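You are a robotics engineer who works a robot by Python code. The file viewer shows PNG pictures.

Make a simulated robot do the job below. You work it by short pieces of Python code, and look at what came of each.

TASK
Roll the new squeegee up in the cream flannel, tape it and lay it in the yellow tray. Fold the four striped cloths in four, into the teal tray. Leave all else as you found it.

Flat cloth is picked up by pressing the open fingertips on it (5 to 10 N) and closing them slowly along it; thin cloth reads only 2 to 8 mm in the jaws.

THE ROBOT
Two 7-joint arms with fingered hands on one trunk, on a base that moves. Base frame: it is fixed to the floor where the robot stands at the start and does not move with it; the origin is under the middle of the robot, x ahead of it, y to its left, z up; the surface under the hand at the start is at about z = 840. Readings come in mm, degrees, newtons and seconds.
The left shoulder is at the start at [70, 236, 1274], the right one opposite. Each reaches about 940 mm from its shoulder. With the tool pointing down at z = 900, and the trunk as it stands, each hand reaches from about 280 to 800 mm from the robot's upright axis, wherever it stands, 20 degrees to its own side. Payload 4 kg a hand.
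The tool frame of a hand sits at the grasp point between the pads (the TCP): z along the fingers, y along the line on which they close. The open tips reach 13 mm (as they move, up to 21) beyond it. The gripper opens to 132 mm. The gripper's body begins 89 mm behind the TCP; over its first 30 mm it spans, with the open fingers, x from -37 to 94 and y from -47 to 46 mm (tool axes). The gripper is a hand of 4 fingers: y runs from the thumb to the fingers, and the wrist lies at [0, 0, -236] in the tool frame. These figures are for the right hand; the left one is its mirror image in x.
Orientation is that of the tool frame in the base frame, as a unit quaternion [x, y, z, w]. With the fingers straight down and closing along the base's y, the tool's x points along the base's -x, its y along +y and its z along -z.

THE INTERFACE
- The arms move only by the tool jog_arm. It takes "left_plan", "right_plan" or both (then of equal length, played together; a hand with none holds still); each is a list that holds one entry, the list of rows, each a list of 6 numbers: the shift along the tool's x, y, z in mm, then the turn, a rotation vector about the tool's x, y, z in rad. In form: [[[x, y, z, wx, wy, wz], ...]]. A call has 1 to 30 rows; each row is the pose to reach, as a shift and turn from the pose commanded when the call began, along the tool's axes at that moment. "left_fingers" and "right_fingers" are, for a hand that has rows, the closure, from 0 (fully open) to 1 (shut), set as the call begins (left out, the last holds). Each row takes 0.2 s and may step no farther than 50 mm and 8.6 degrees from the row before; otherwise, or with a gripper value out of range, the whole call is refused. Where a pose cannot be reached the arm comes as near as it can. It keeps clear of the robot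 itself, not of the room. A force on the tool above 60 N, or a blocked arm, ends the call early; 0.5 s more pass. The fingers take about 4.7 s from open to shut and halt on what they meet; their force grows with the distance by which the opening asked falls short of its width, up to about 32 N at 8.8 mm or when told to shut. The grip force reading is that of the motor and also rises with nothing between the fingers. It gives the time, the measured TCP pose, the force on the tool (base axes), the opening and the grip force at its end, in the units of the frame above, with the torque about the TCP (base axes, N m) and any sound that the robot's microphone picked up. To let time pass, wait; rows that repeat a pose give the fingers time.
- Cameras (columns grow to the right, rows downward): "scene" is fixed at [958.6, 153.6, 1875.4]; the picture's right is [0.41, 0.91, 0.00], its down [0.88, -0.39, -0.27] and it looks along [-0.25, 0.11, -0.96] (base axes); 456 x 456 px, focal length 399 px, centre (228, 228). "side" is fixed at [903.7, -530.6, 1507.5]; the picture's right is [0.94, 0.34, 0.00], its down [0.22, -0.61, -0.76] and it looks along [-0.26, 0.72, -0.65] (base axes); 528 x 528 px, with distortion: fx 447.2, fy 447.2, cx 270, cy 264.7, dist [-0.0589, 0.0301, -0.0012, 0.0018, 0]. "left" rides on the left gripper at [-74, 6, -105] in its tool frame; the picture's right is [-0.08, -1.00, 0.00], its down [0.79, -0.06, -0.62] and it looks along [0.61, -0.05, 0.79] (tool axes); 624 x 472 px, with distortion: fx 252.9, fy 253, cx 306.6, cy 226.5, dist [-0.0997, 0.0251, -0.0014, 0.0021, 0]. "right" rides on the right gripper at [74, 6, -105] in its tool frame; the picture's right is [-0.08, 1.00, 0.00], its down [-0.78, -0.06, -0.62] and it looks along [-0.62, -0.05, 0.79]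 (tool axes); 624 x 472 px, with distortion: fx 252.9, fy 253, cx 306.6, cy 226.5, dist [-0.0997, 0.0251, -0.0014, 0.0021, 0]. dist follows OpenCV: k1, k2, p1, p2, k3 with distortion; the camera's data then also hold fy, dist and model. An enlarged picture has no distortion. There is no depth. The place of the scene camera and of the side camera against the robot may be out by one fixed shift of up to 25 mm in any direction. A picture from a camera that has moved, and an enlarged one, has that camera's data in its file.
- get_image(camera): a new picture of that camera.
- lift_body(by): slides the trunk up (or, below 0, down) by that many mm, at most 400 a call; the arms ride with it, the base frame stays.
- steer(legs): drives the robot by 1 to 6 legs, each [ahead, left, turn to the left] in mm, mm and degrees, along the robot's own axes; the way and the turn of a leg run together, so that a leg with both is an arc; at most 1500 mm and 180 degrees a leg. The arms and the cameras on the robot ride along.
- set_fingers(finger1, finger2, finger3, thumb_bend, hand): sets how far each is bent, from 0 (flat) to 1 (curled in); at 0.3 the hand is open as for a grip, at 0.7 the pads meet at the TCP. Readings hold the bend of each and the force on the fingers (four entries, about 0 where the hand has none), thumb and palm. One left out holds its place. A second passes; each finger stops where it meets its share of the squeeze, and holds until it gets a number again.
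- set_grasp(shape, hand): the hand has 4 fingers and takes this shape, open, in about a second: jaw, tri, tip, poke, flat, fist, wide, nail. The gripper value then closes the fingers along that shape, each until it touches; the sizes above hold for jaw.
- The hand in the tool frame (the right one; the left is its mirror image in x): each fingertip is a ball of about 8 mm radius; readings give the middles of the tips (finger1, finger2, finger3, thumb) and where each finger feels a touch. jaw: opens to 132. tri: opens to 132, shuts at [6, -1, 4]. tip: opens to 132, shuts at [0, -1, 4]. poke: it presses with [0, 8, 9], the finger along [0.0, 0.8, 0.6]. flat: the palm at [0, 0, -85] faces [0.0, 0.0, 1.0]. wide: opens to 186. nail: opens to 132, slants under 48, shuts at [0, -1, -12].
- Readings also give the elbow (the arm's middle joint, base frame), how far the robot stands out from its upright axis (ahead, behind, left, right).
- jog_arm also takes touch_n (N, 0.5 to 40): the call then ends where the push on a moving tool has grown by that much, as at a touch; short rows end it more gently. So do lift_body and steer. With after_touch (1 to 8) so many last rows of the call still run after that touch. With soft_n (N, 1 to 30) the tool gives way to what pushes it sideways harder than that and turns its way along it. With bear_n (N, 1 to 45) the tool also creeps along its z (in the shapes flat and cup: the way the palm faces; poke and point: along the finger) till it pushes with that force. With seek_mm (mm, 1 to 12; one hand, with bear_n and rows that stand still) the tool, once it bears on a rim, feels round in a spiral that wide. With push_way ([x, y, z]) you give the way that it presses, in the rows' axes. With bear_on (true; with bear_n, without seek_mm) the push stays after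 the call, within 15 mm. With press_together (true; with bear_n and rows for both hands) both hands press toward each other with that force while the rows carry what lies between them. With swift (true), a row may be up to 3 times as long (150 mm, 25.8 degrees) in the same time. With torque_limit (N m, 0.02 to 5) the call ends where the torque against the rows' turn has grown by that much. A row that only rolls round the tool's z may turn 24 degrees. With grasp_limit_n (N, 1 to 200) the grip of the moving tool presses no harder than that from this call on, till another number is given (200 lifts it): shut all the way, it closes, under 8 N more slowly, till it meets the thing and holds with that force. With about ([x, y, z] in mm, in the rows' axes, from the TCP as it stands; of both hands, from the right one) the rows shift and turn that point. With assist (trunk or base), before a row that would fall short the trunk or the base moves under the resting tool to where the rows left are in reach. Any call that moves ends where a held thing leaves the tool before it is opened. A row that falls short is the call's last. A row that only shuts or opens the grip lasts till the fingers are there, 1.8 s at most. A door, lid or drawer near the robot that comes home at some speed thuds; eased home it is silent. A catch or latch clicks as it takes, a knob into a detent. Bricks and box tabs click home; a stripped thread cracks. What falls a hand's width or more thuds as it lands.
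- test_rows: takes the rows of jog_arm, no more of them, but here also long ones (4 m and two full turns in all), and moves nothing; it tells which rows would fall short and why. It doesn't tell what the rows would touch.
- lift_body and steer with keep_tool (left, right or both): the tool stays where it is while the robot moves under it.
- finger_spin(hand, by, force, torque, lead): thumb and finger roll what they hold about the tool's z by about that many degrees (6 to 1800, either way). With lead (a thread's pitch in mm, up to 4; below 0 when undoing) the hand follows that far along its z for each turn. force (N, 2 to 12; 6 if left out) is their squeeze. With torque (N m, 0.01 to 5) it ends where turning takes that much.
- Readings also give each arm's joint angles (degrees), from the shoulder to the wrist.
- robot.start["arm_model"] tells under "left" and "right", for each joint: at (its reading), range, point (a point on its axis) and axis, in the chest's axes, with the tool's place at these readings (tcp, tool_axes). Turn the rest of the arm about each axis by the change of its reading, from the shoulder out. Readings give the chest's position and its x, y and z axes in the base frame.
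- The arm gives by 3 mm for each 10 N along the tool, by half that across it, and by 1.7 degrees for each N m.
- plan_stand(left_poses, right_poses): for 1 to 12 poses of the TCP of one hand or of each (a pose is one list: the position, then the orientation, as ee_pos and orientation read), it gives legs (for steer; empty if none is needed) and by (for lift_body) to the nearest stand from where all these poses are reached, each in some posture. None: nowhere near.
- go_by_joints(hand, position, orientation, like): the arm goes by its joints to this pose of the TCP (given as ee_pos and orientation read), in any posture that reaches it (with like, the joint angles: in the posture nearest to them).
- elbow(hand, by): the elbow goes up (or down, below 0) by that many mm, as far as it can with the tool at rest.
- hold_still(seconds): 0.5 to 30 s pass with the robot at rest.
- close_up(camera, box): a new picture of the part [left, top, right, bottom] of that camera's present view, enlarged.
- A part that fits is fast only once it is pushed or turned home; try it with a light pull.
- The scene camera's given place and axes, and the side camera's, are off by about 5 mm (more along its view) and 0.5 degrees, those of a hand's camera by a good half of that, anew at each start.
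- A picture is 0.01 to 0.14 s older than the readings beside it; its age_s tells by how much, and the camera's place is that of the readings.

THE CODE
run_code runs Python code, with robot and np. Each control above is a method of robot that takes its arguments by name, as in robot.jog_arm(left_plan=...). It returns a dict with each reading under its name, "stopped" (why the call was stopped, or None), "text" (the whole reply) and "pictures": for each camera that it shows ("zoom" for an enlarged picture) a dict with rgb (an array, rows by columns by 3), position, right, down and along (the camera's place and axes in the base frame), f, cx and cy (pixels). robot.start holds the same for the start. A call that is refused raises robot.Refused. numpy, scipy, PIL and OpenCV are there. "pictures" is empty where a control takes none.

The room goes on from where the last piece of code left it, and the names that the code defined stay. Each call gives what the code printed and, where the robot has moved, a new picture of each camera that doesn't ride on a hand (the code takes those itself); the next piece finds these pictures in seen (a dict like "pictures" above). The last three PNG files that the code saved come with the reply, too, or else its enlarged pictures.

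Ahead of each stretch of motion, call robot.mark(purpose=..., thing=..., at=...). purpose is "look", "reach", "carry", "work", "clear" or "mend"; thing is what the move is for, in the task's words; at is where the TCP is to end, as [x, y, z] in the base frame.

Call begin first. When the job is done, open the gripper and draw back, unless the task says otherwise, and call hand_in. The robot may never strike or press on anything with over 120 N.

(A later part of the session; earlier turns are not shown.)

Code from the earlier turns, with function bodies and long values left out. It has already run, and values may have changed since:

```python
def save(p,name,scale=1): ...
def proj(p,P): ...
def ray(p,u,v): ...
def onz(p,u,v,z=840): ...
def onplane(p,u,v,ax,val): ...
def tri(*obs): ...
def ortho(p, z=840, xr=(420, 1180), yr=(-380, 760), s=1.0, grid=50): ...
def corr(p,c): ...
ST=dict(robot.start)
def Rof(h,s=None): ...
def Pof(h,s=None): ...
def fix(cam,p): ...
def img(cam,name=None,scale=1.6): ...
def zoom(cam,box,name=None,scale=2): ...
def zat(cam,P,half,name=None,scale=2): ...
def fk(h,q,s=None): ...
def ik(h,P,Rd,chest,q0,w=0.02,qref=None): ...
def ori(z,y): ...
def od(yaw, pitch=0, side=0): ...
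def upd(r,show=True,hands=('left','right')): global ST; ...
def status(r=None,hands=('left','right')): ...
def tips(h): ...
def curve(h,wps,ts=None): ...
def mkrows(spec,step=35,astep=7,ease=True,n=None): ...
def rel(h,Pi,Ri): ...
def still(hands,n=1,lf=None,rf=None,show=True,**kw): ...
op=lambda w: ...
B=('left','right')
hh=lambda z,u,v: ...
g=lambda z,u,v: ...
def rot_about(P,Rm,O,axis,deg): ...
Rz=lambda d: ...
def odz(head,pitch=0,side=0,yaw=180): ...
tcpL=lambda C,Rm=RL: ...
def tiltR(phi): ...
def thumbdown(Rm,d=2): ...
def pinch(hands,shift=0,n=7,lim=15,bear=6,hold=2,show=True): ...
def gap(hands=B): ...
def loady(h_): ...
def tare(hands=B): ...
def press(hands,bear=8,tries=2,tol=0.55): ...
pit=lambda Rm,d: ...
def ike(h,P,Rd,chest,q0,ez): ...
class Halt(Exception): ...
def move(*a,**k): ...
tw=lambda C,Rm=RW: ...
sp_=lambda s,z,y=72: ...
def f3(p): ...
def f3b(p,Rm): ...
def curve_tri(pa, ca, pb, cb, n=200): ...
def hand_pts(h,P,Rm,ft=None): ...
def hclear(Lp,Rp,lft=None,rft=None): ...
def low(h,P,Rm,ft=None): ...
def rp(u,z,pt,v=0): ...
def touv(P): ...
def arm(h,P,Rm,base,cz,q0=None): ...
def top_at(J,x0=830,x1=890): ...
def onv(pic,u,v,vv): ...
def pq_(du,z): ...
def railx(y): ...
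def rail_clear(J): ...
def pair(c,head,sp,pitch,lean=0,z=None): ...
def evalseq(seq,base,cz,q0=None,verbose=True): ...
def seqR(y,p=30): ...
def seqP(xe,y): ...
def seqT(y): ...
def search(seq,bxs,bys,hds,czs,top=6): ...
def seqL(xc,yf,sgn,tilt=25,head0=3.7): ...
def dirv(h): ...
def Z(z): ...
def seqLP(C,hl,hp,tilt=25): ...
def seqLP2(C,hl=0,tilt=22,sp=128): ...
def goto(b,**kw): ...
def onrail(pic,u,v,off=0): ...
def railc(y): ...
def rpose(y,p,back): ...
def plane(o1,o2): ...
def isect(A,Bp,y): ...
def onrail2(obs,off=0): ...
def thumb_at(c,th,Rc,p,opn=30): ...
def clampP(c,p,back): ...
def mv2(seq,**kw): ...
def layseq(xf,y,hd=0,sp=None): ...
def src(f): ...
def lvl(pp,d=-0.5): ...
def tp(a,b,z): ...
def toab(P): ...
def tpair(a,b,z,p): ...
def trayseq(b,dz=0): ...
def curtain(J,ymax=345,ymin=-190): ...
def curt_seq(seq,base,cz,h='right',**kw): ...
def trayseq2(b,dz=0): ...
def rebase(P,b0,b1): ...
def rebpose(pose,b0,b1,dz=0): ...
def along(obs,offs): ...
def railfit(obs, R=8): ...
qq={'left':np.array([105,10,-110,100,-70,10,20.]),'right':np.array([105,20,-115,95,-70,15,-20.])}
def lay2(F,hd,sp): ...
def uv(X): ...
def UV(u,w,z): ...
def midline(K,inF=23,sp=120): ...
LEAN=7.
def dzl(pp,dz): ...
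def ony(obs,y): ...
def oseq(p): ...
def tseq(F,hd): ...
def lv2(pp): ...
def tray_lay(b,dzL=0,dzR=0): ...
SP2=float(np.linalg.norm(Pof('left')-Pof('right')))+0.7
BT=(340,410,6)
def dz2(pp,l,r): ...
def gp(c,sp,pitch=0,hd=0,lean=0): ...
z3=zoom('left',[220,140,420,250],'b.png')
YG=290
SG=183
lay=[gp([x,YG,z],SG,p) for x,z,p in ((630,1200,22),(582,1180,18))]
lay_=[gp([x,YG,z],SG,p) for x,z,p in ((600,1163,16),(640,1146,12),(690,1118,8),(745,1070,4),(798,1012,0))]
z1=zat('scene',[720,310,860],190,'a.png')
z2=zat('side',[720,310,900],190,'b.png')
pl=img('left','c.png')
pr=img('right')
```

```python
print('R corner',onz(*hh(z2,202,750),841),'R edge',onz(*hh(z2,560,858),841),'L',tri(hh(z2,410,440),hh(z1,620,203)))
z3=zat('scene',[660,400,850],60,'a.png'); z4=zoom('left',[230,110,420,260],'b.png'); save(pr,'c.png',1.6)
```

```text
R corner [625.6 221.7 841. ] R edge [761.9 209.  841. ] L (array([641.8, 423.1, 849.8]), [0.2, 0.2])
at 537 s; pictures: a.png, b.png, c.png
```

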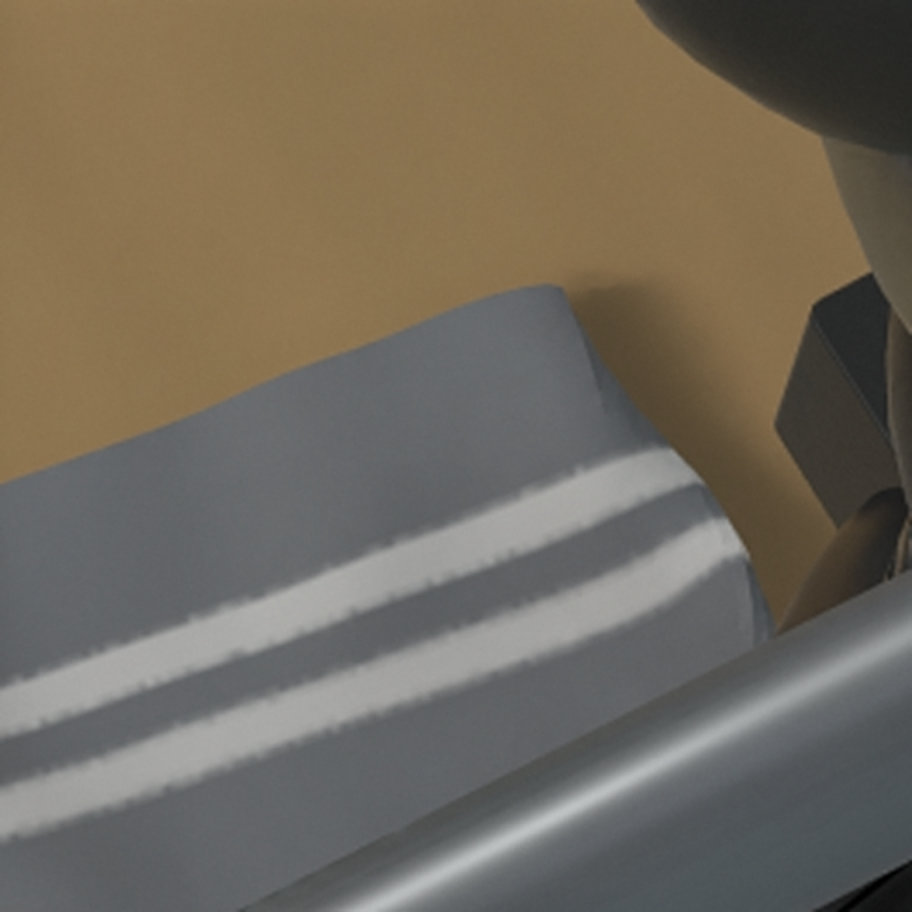

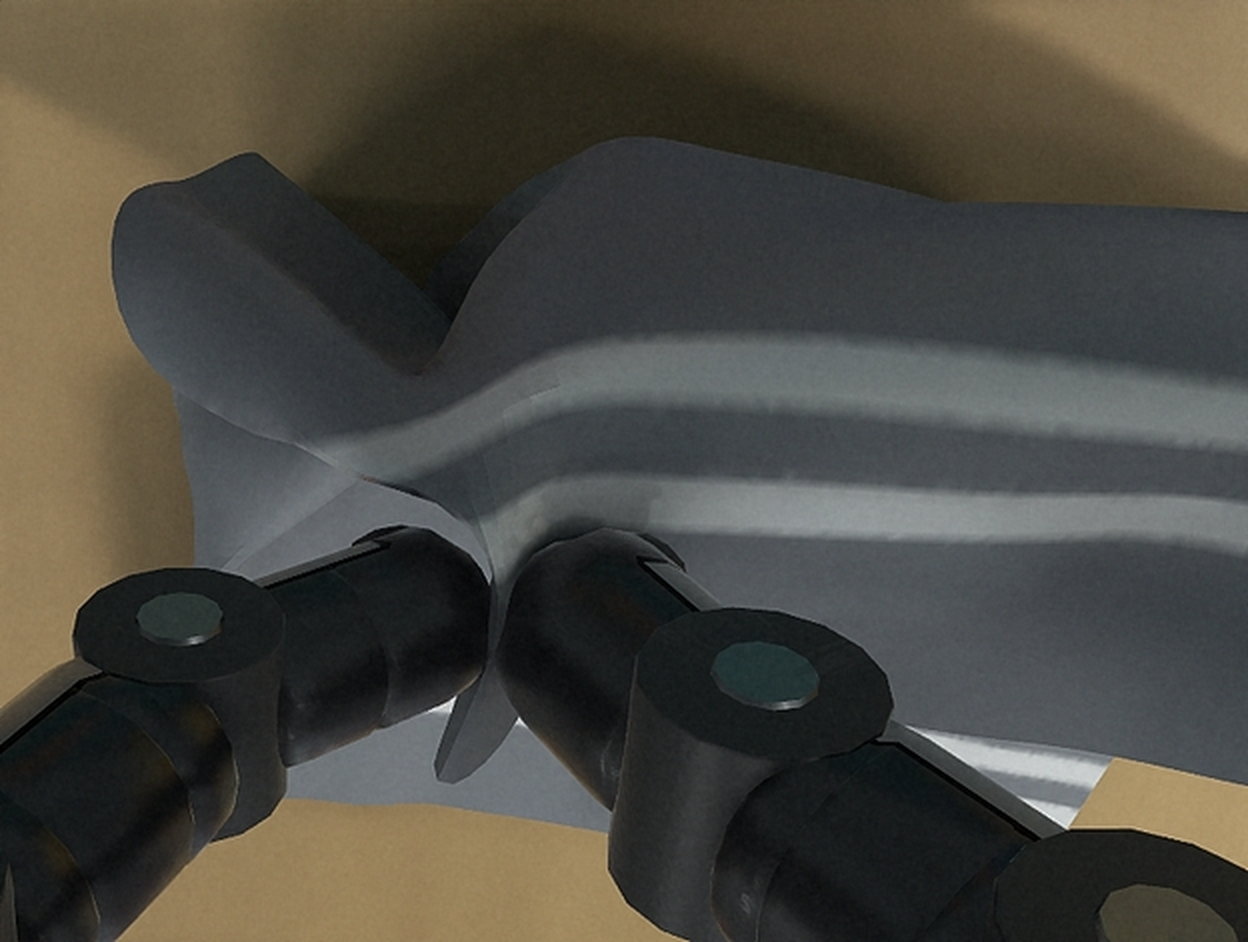

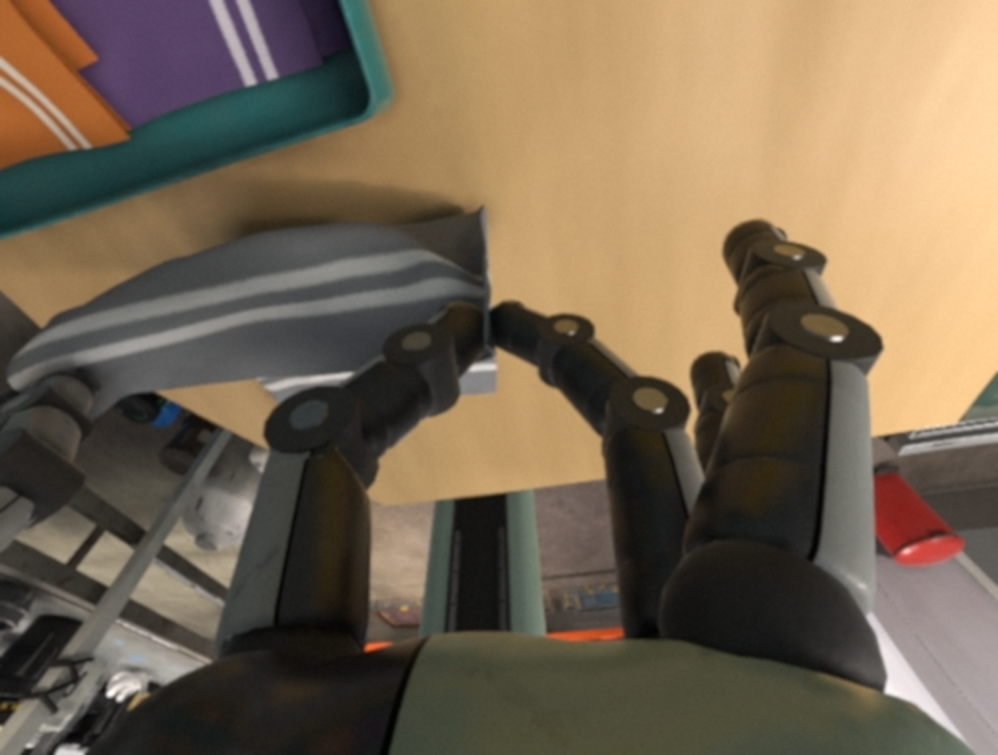

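```python
BF=(105,112,0); YG=72; HG=2
def flatlay(): return [gp(np.array([845,YG+11,0])+u*dirv(HG)+Z(z),SG,p,HG) for u,z,p in ((-30,1195,24),(8,1178,25),(-12,1160,23),(-60,1138,20),(-130,1080,14),(-210,1000,8),(-275,925,3),(-305,885,0),(-312,870,0))]
q0={h:np.array(ST[h+'_joint angles'],float) for h in B}
print(evalseq(flatlay(),BF,1270,q0))
s=[pair([700,90,858],2,215,0),pair([720,90,1020],0,215,20)]+tseq((640,80),-10)
print(evalseq(s,BF,1270,qq))
```

```text
0  l [130, 4, -127, 69, -62, 28, -107] e0/0 rail 50 el [451, 345, 1482] r [129, 13, -124, 72, -64, 24, -117] e0/0 rail 55 el [451, -177, 1475] arms 153
1  l [126, 0, -131, 59, -60, 29, -110] e0/0 rail 26 el [466, 323, 1458] r [125, 9, -127, 62, -61, 25, -120] e0/0 rail 31 el [468, -153, 1454] arms 147
2  l [126, 2, -129, 65, -60, 27, -108] e0/0 rail 44 el [466, 336, 1459] r [125, 11, -126, 68, -62, 24, -118] e0/0 rail 49 el [467, -166, 1454] arms 152
3  l [127, 6, -126, 77, -61, 24, -102] e0/0 rail 85 el [460, 362, 1468] r [126, 16, -124, 80, -63, 21, -113] e0/0 rail 90 el [457, -195, 1459] arms 161
4  l [125, 11, -123, 91, -61, 21, -94] e0/0 rail 147 el [464, 388, 1459] r [125, 21, -123, 95, -63, 18, -105] e0/0 rail 152 el [456, -225, 1447] arms 170
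5  l [120, 13, -123, 104, -59, 14, -84] e0/0 rail 227 el [479, 403, 1429] r [120, 25, -124, 108, -61, 12, -97] e0/0 rail 229 el [464, -247, 1418] arms 180
6  l [112, 13, -124, 111, -56, 8, -78] e0/0 rail 265 el [498, 401, 1387] r [113, 26, -126, 115, -58, 5, -92] e0/0 rail 283 el [478, -252, 1379] arms 183
7  l [108, 12, -126, 112, -54, 5, -77] e0/0 rail 261 el [507, 395, 1360] r [108, 25, -128, 116, -56, 2, -91] e0/0 rail 307 el [487, -249, 1353] arms 183
8  l [106, 11, -127, 112, -54, 3, -77] e0/0 rail 260 el [510, 392, 1349] r [106, 25, -129, 117, -56, 0, -91] e0/0 rail 313 el [490, -248, 1343] arms 183
16.4
0  l [99, 9, -127, 75, -57, 17, -20] e0/0 rail 219 el [519, 380, 1306] r [96, 16, -123, 75, -62, 14, -31] e0/0 rail 221 el [514, -194, 1293] arms 198
1  l [117, 18, -121, 98, -61, 3, -11] e0/0 rail 186 el [482, 429, 1412] r [114, 26, -116, 100, -66, -1, -18] e0/0 rail 194 el [475, -252, 1388] arms 214
2  l [110, 3, -128, 65, -49, 13, -31] e0/0 rail 112 el [506, 344, 1376] r [110, 21, -119, 80, -63, -1, -21] e0/0 rail 135 el [491, -224, 1371] arms 196
3  l [111, 9, -127, 81, -49, 4, -25] e0/0 rail 161 el [503, 379, 1378] r [109, 25, -119, 93, -63, -7, -12] e0/0 rail 187 el [487, -243, 1362] arms 204
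4  l [107, 14, -129, 100, -47, -9, -17] e0/0 rail 249 el [507, 410, 1353] r [102, 26, -122, 109, -62, -18, 1] e0/0 rail 289 el [494, -249, 1325] arms 204
5  l [106, 15, -130, 102, -47, -10, -15] e0/0 rail 256 el [507, 413, 1349] r [101, 26, -122, 111, -62, -18, 3] e0/0 rail 301 el [495, -248, 1319] arms 204
6  l [105, 12, -118, 97, -62, 6, 30] e0/0 rail 242 el [511, 392, 1346] r [107, 14, -131, 78, -52, 25, -59] e0/0 rail 177 el [506, -186, 1352] arms 186
7  l [92, 2, -113, 81, -65, -1, 70] e0/0 rail 264 el [522, 333, 1274] r [89, -13, -145, 28, -60, 52, -117] e0/0 rail 205 el [507, -27, 1239] arms 60
8  l [104, 6, -106, 88, -73, 8, 66] e0/0 rail 209 el [513, 356, 1348] r [103, -8, -136, 39, -71, 51, -116] e0/0 rail 100 el [510, -53, 1326] arms 83
1.7
at 537 s; pictures: none, as the robot has not moved
```

```python
status()
print(SG,YG,HG,SP2,LEAN,BF if 'BF' in globals() else None, BT)
```

```text
t 536.9 stopped: None | ["left joints allow a turn about the tool's z of: [70.0, -290.0]", "right joints allow a turn about the tool's z of: [300.0, -60.0]"]
  L [798.7, 380.6, 1013.1] z [0.01, -0.0, -1.0] y [-0.09, 1.0, -0.0] F [-0.6, -0.1, 0.6] w 0.9 g 14.8 ff [0.0, 0.0, 0.0, 0.1, 0.0, 0.1] q [114, 0, -130, 65, -63, 38, -109] el [549.1, 547.1, 1393.9]
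  R [798.6, 199.0, 1012.3] z [0.0, 0.0, -1.0] y [-0.08, -1.0, -0.0] F [-0.3, 0.5, 0.0] w 0.0 g 14.9 ff [0.0, 0.1, 0.1, 0.1, 0.0, 0.0] q [114, 12, -128, 71, -66, 33, -117] el [545.9, 50.0, 1393.9]
183 72 2 117.36730476015987 7.0 (105, 112, 0) (340, 410, 6)
at 537 s; pictures: none, as the robot has not moved
```

```python
p1=img('scene','a.png',2); p2=img('side','b.png',1.8)
print(ST['robot x, y, heading'],ST['chest position'])
```

```text
[155.7, 334.0, -0.1] [159.9, 334.9, 1269.0]
at 537 s; pictures: a.png, b.png
```

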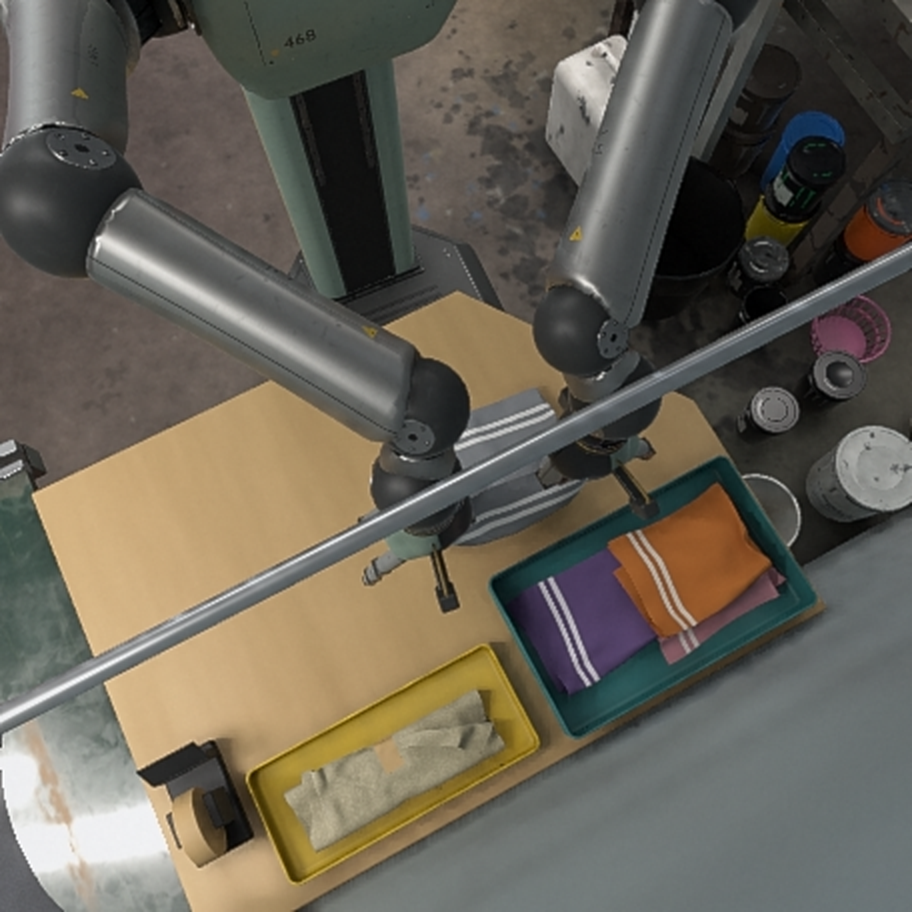

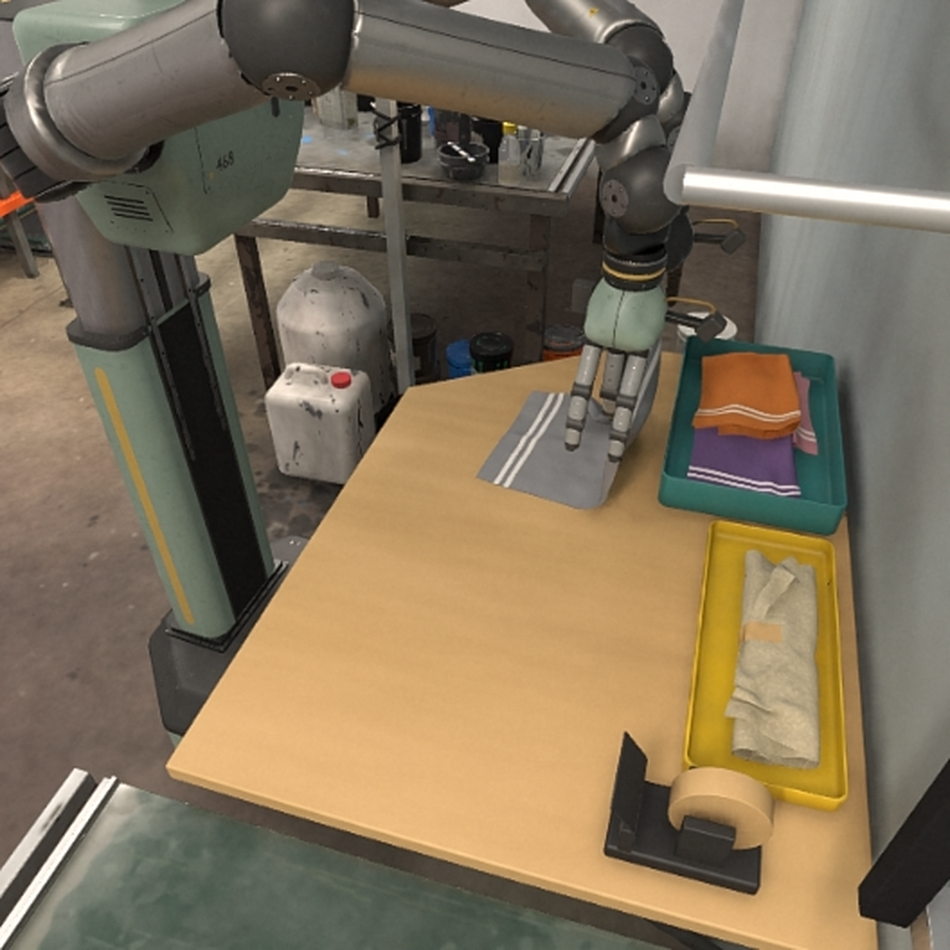

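```python
robot.mark(purpose='mend',thing='grey striped cloth',at=[760,170,1195])
seq=[gp([792,292,1110],SG,9),gp([805,298,1195],SG,22)]
q0={h:np.array(ST[h+'_joint angles'],float) for h in B}
print(evalseq(seq,ST['robot x, y, heading'],ST['chest position'][2],q0))
mv2(seq,step=30)
p2=img('side','b.png',1.8); p1=img('scene','a.png',2)
```

```text
0  l [125, 5, -125, 75, -65, 33, -105] e0/0 rail 31 el [519, 574, 1456] r [125, 17, -124, 81, -69, 29, -113] e0/0 rail 41 el [512, 24, 1450] arms 150
1  l [134, 9, -122, 82, -65, 25, -102] e0/0 rail 37 el [485, 598, 1500] r [133, 20, -120, 87, -68, 21, -109] e0/0 rail 48 el [478, 7, 1489] arms 162
15.4
t 539.5 stopped: None | ["left joints allow a turn about the tool's z of: [80.0, -280.0]", "right joints allow a turn about the tool's z of: [280.0, -70.0]"]
  L [805.6, 388.3, 1194.7] z [0.37, 0.0, -0.93] y [-0.08, 1.0, -0.03] F [-0.5, -0.1, 0.2] w 0.9 g 14.7 ff [0.0, 0.0, 0.0, 0.0, 0.1, 0.0] q [134, 9, -121, 83, -66, 25, -102] el [484.1, 601.2, 1500.0]
  R [805.5, 206.7, 1195.0] z [0.38, 0.0, -0.93] y [-0.08, -1.0, -0.03] F [0.1, 0.5, 0.1] w 0.0 g 15.3 ff [0.1, 0.0, 0.0, 0.1, 0.0, 0.0] q [133, 20, -119, 88, -69, 20, -109] el [476.9, 3.8, 1487.9]
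at 541 s; pictures: scene, side, b.png, a.png
```

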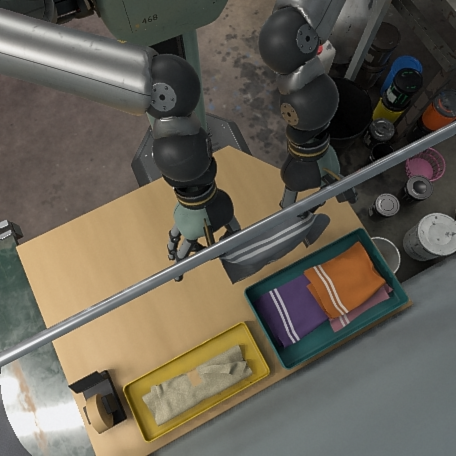

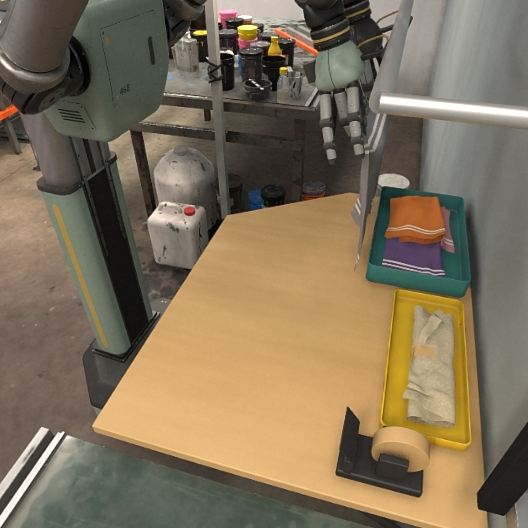

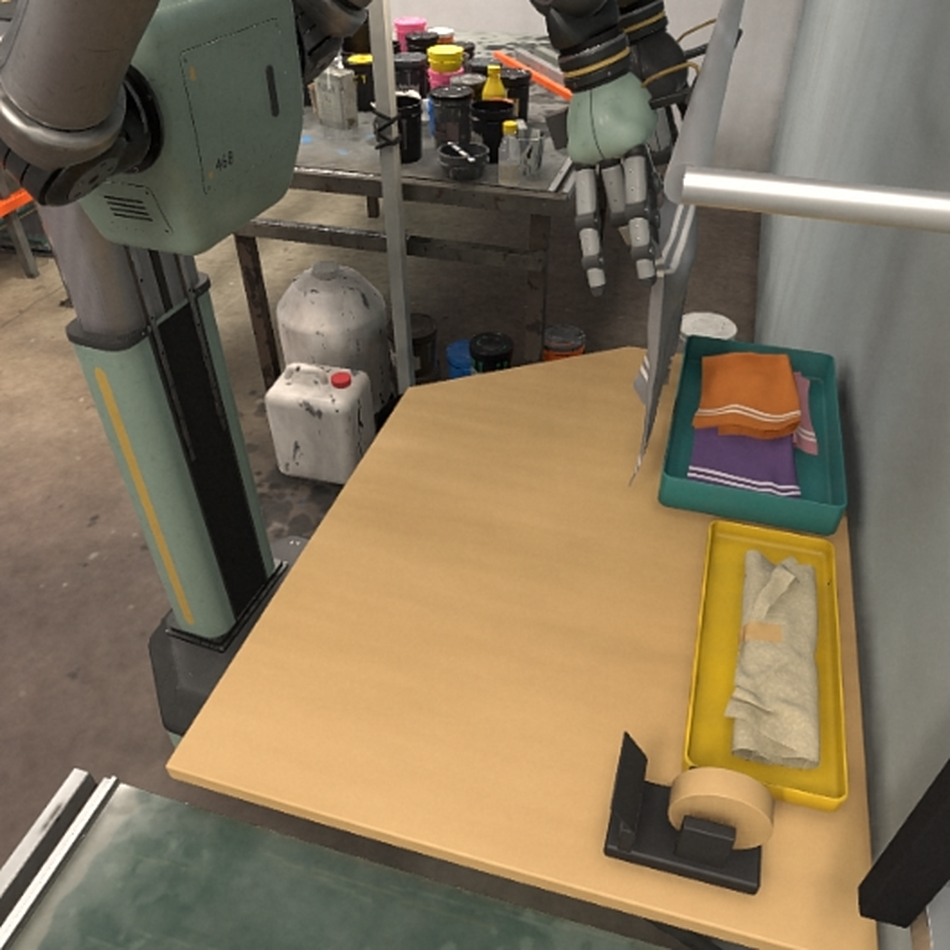

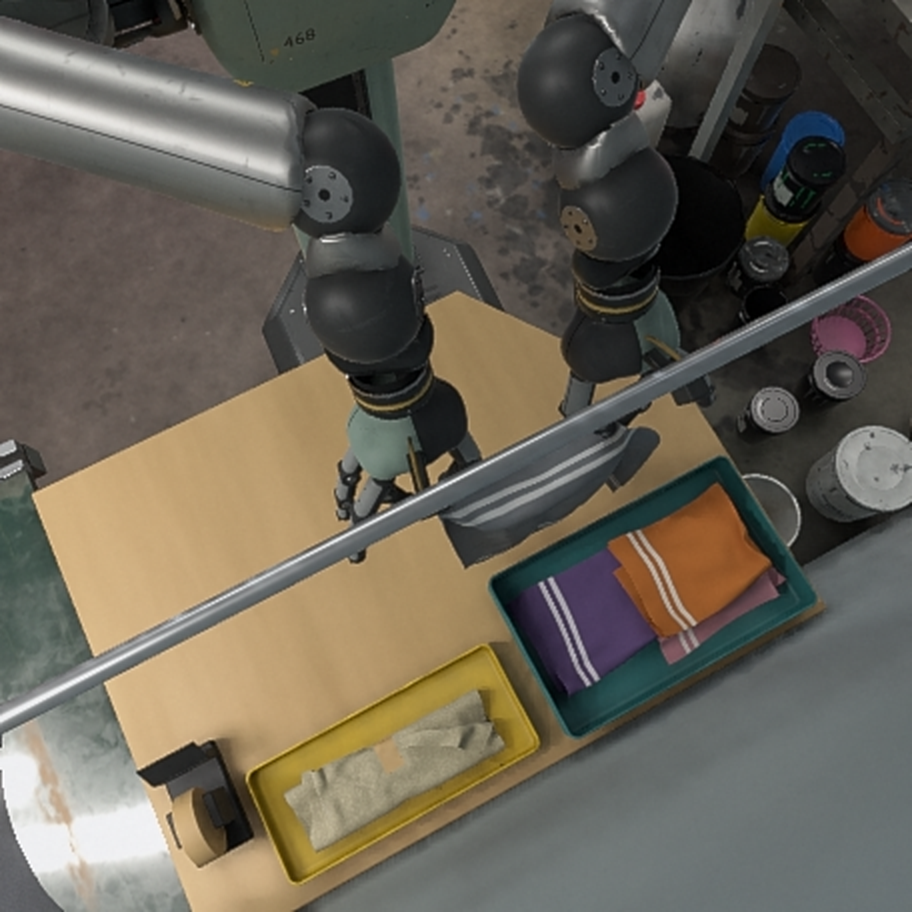

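```python
z1=zat('scene',[820,310,1050],170,'a.png'); z2=zat('side',[820,310,1030],220,'b.png'); pr=img('right','c.png')
```

```text
at 541 s; pictures: a.png, b.png, c.png
```

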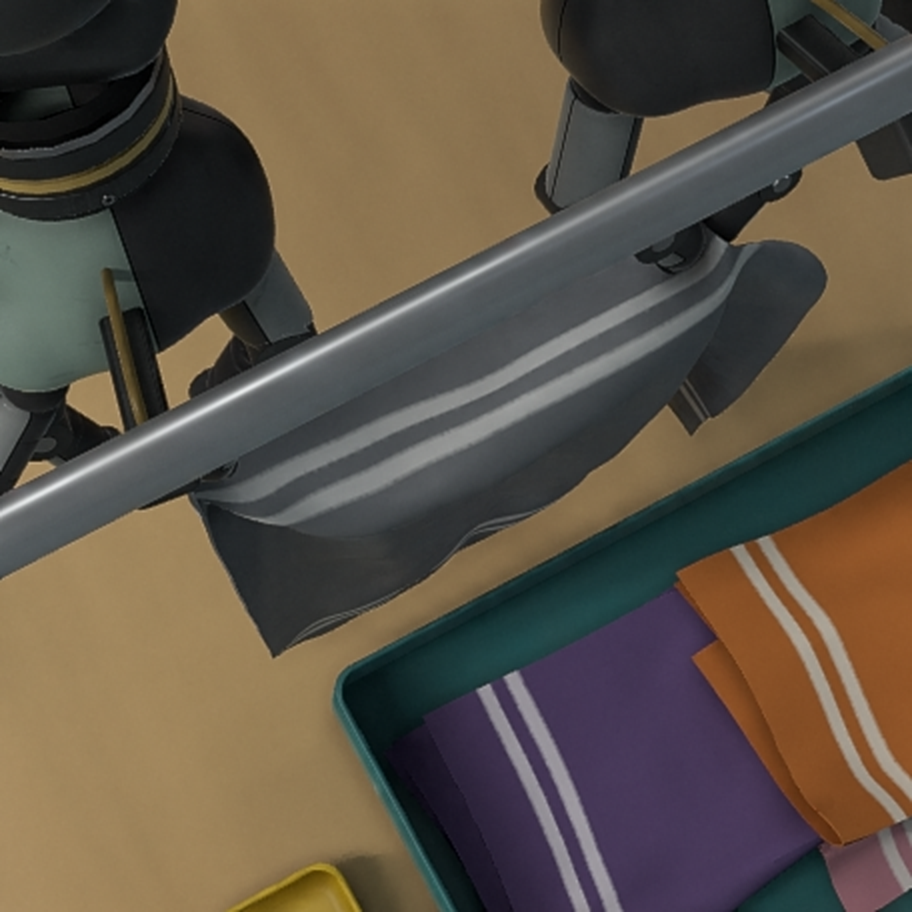

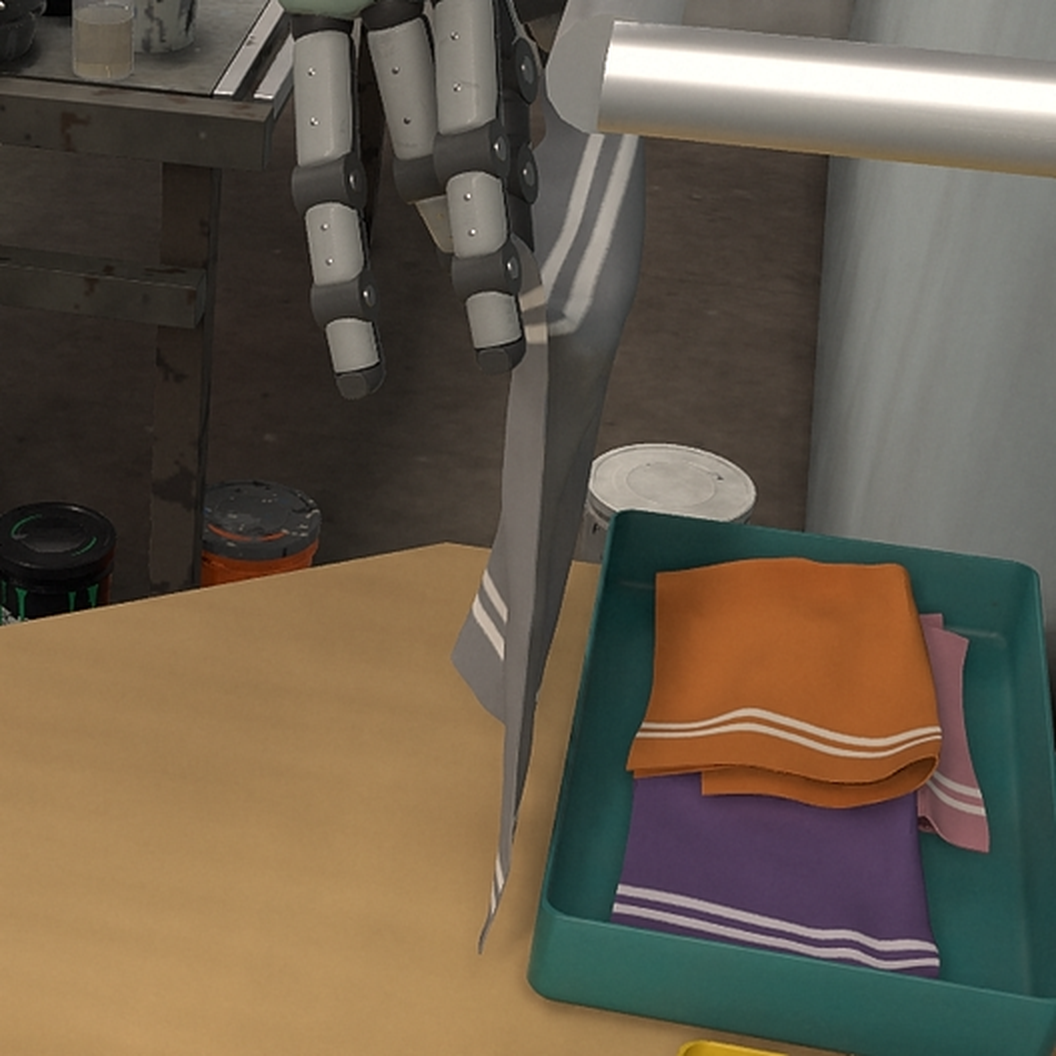

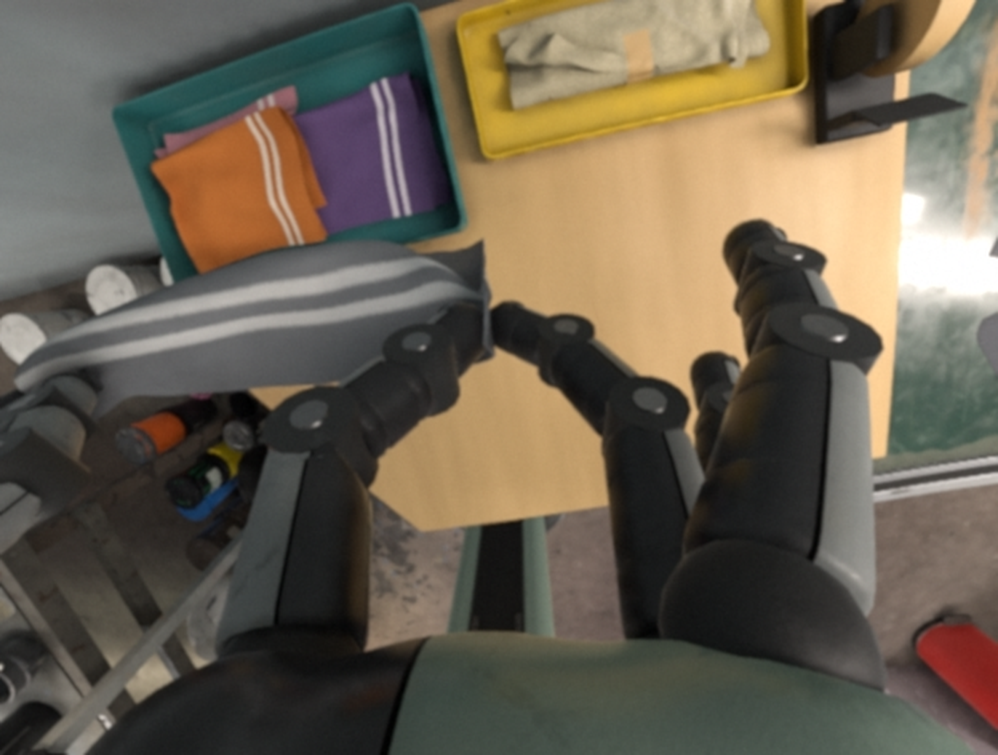

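```python
robot.mark(purpose='carry',thing='grey striped cloth',at=[755,167,1195])
r=goto((105,112,0)); status()
seq=flatlay()
q0={h:np.array(ST[h+'_joint angles'],float) for h in B}
print(evalseq(seq,ST['robot x, y, heading'],ST['chest position'][2],q0))
z1=zat('scene',[780,90,1050],200,'a.png'); z2=zat('side',[780,90,1030],220,'b.png')
```

```text
t 543.8 stopped: None | []
  L [752.7, 162.7, 1194.9] z [0.37, 0.0, -0.93] y [-0.08, 1.0, -0.03] F [-0.2, -0.3, 0.1] w 0.9 g 14.1 ff [0.0, 0.1, 0.0, 0.0, 0.0, 0.0] q [134, 9, -121, 83, -66, 25, -102] el [432.0, 376.0, 1500.1]
  R [752.2, -19.9, 1195.4] z [0.38, 0.0, -0.93] y [-0.08, -1.0, -0.03] F [-0.2, 0.4, 0.2] w 0.0 g 15.1 ff [0.1, 0.0, 0.1, 0.0, 0.0, 0.0] q [133, 21, -119, 88, -69, 20, -109] el [424.0, -221.0, 1488.1]
base [102.5, 112.6, -0.2] [106.0, 110.2, 1268.7]
t 543.8 stopped: None | []
  L [752.7, 162.7, 1194.9] z [0.37, 0.0, -0.93] y [-0.08, 1.0, -0.03] F [-0.2, -0.3, 0.1] w 0.9 g 14.1 ff [0.0, 0.1, 0.0, 0.0, 0.0, 0.0] q [134, 9, -121, 83, -66, 25, -102] el [432.0, 376.0, 1500.1]
  R [752.2, -19.9, 1195.4] z [0.38, 0.0, -0.93] y [-0.08, -1.0, -0.03] F [-0.2, 0.4, 0.2] w 0.0 g 15.1 ff [0.1, 0.0, 0.1, 0.0, 0.0, 0.0] q [133, 21, -119, 88, -69, 20, -109] el [424.0, -221.0, 1488.1]
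0  l [130, 4, -126, 68, -63, 27, -108] e0/0 rail 50 el [450, 345, 1479] r [129, 13, -124, 71, -65, 24, -118] e0/0 rail 55 el [449, -175, 1471] arms 152
1  l [125, 0, -130, 58, -60, 29, -111] e0/0 rail 26 el [466, 322, 1454] r [124, 8, -127, 61, -62, 25, -121] e0/0 rail 31 el [467, -150, 1450] arms 146
2  l [125, 2, -129, 64, -61, 27, -109] e0/0 rail 44 el [466, 335, 1456] r [124, 11, -126, 66, -62, 24, -119] e0/0 rail 49 el [465, -163, 1450] arms 151
3  l [127, 7, -125, 76, -62, 24, -103] e0/0 rail 85 el [460, 362, 1465] r [126, 16, -123, 79, -64, 21, -114] e0/0 rail 90 el [456, -194, 1456] arms 160
4  l [125, 11, -123, 90, -62, 21, -94] e0/0 rail 147 el [464, 388, 1455] r [124, 21, -122, 94, -64, 18, -106] e0/0 rail 152 el [454, -224, 1444] arms 170
5  l [119, 14, -122, 104, -60, 14, -85] e0/0 rail 227 el [478, 404, 1425] r [119, 25, -123, 107, -62, 12, -98] e0/0 rail 229 el [461, -247, 1414] arms 179
6  l [112, 13, -124, 111, -57, 8, -79] e0/0 rail 266 el [497, 402, 1384] r [112, 26, -125, 115, -59, 5, -92] e0/0 rail 284 el [475, -253, 1376] arms 183
7  l [107, 12, -125, 111, -55, 5, -77] e0/0 rail 263 el [506, 397, 1357] r [108, 26, -127, 116, -57, 3, -91] e0/0 rail 309 el [484, -250, 1350] arms 183
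8  l [106, 12, -126, 112, -54, 3, -77] e0/0 rail 262 el [509, 394, 1346] r [106, 25, -128, 116, -56, 0, -91] e0/0 rail 315 el [487, -249, 1340] arms 183
16.7
at 545 s; pictures: scene, side, a.png, b.png
```

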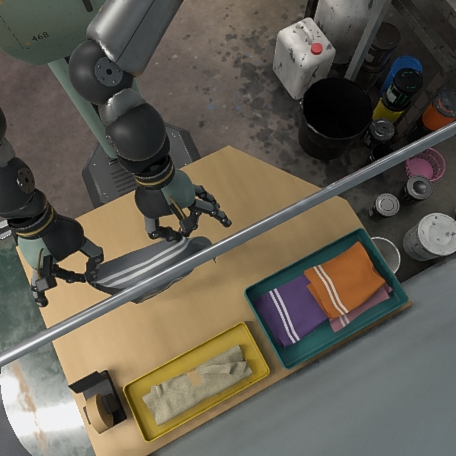

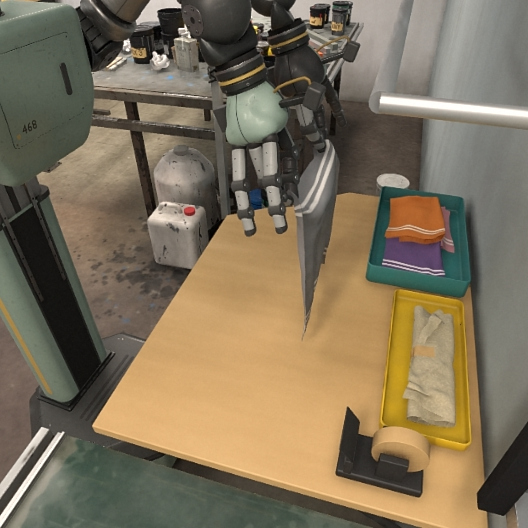

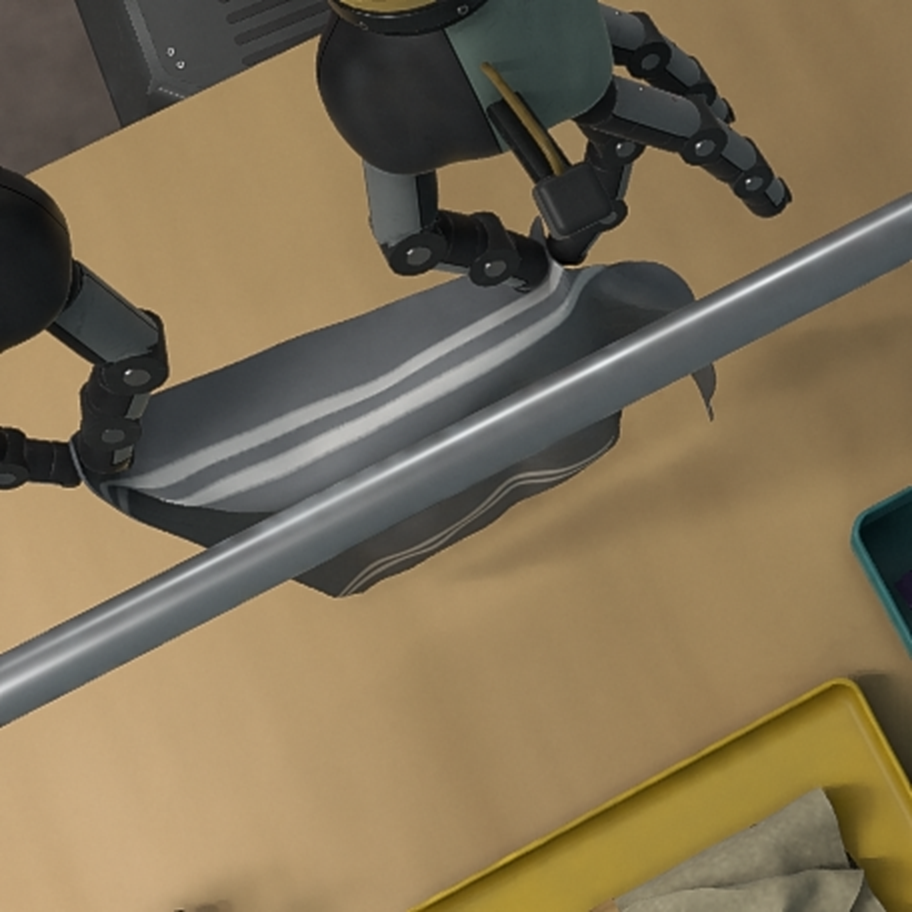

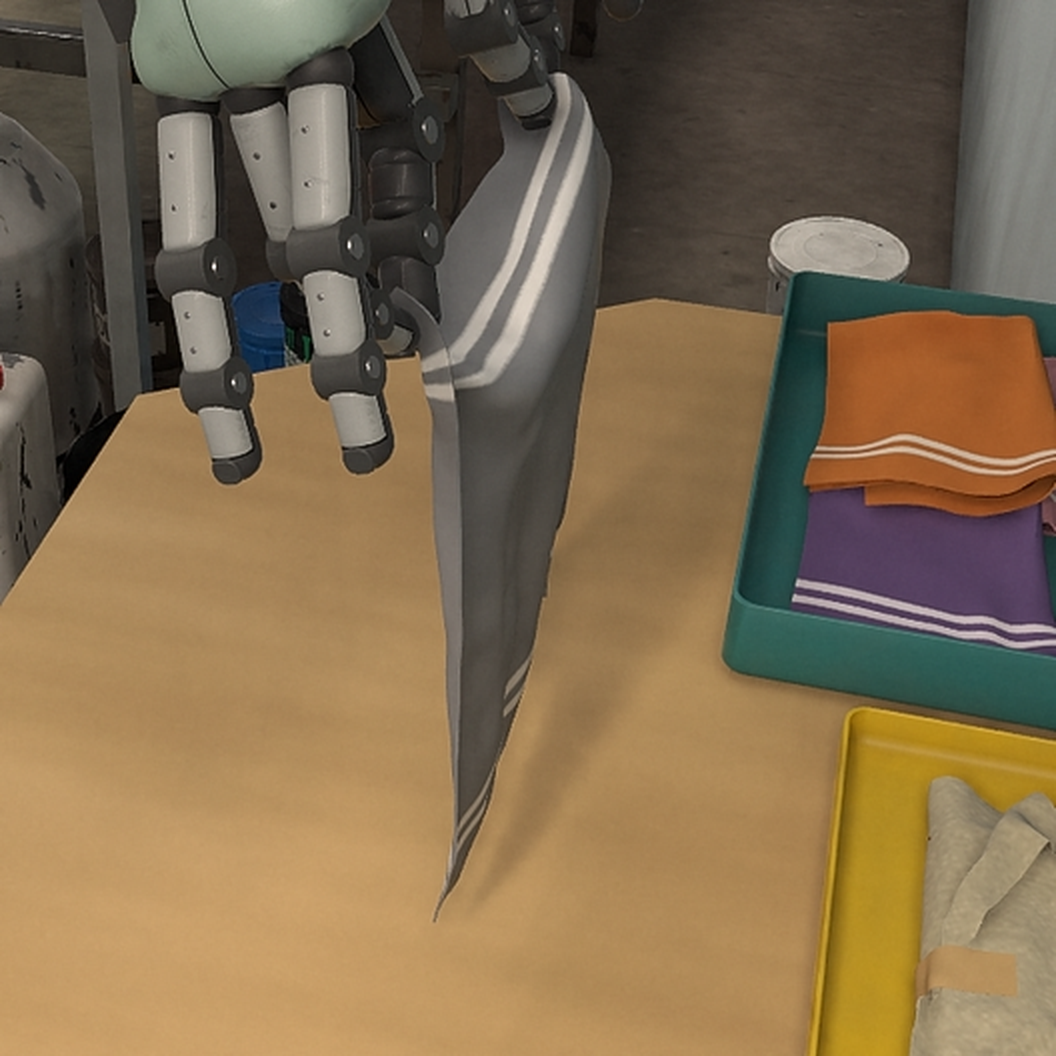

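```python
robot.mark(purpose='work',thing='grey striped cloth',at=[533,163,870])
FL=[gp(np.array([845,YG+8,0])+u*dirv(HG)+Z(z),SG,p,HG) for u,z,p in ((-40,1195,24),(0,1180,25),(-16,1162,23),(-62,1140,20),(-130,1082,14),(-210,1000,8),(-275,925,3),(-305,885,0),(-312,870,0))]
mv2(FL[:6],step=26)
z1=zat('scene',[740,90,880],220,'a.png'); z2=zat('side',[740,90,900],220,'b.png')
```

```text
t 549.2 stopped: None | ["left joints allow a turn about the tool's z of: [100.0, -260.0]", "right joints allow a turn about the tool's z of: [270.0, -80.0]"]
  L [631.8, 165.1, 999.5] z [0.14, 0.0, -0.99] y [-0.12, 0.99, -0.02] F [-0.3, -0.1, 0.3] w 0.9 g 15.1 ff [0.0, 0.1, 0.0, 0.0, 0.0, 0.0] q [119, 15, -120, 105, -62, 13, -85] el [479.9, 409.1, 1420.9]
  R [638.5, -17.2, 999.3] z [0.14, 0.01, -0.99] y [-0.05, -1.0, -0.01] F [-0.2, 0.2, 0.1] w 0.0 g 15.5 ff [0.0, 0.0, 0.1, 0.1, 0.0, 0.0] q [118, 26, -120, 109, -64, 10, -97] el [463.1, -255.0, 1407.8]
at 550 s; pictures: scene, side, a.png, b.png
```

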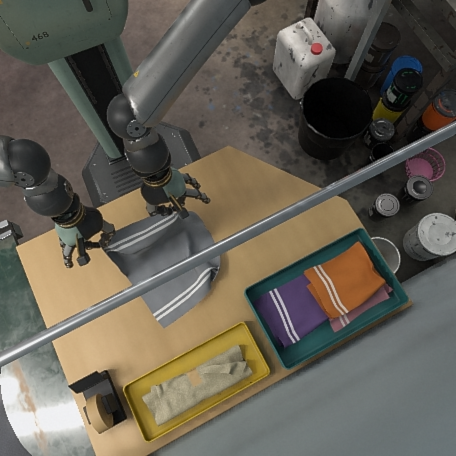

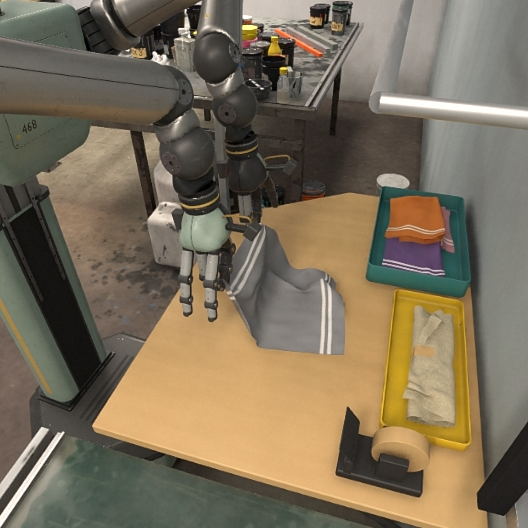

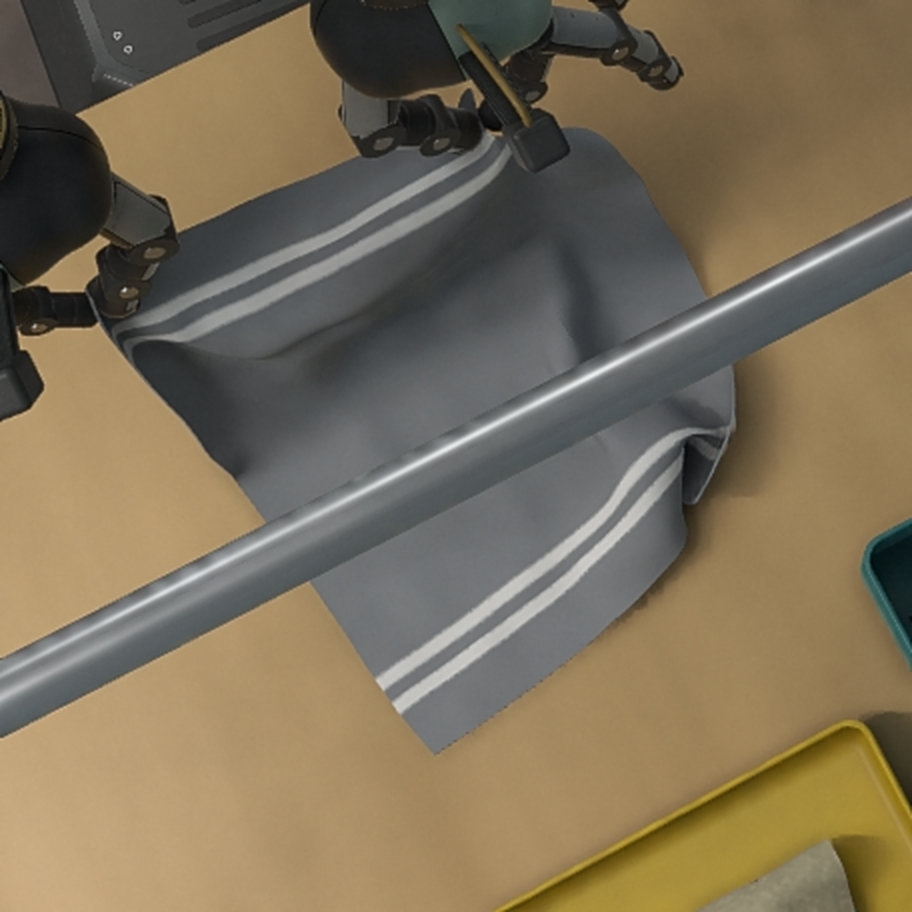

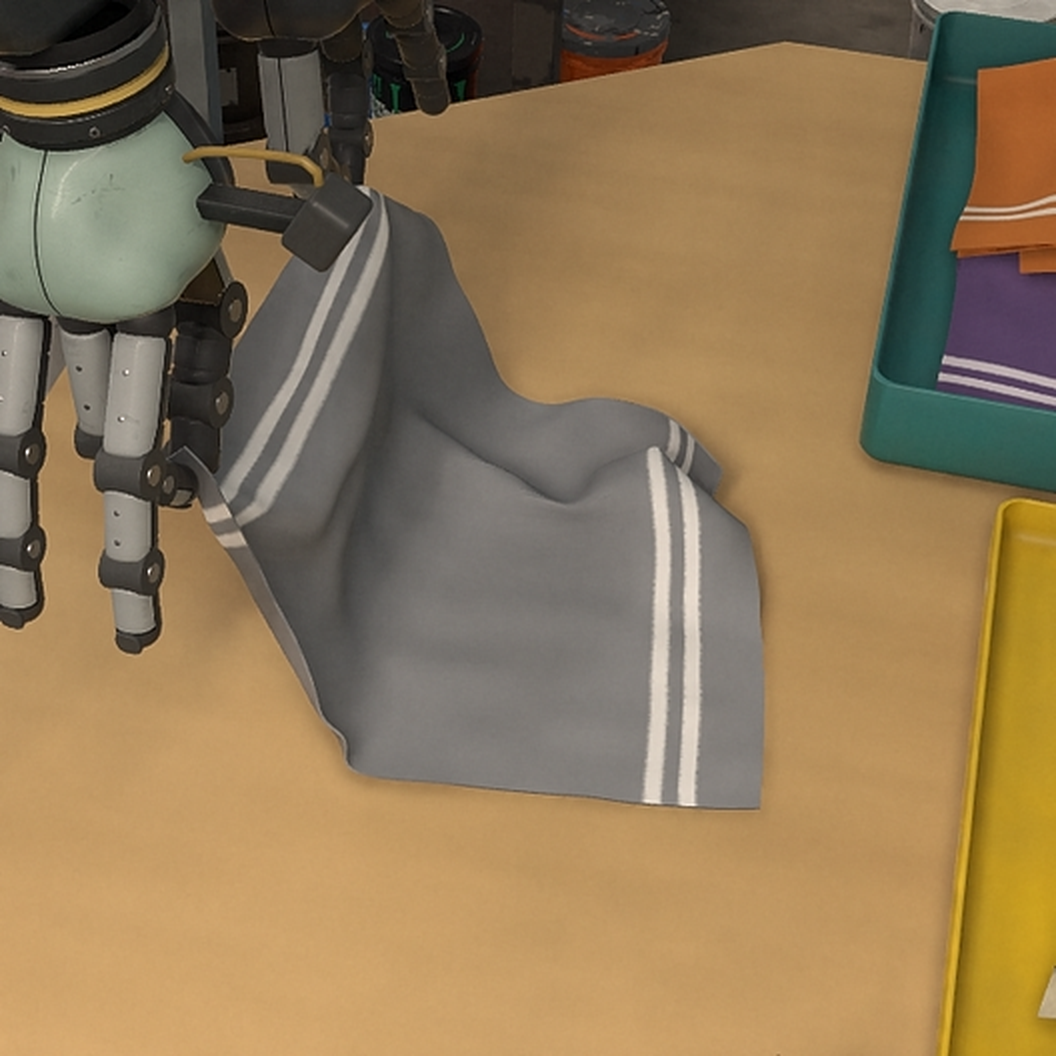

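```python
pl=img('left','a.png'); z1=zat('scene',[760,190,860],90,'b.png'); pr=img('right','c.png')
```

```text
at 550 s; pictures: a.png, b.png, c.png
```

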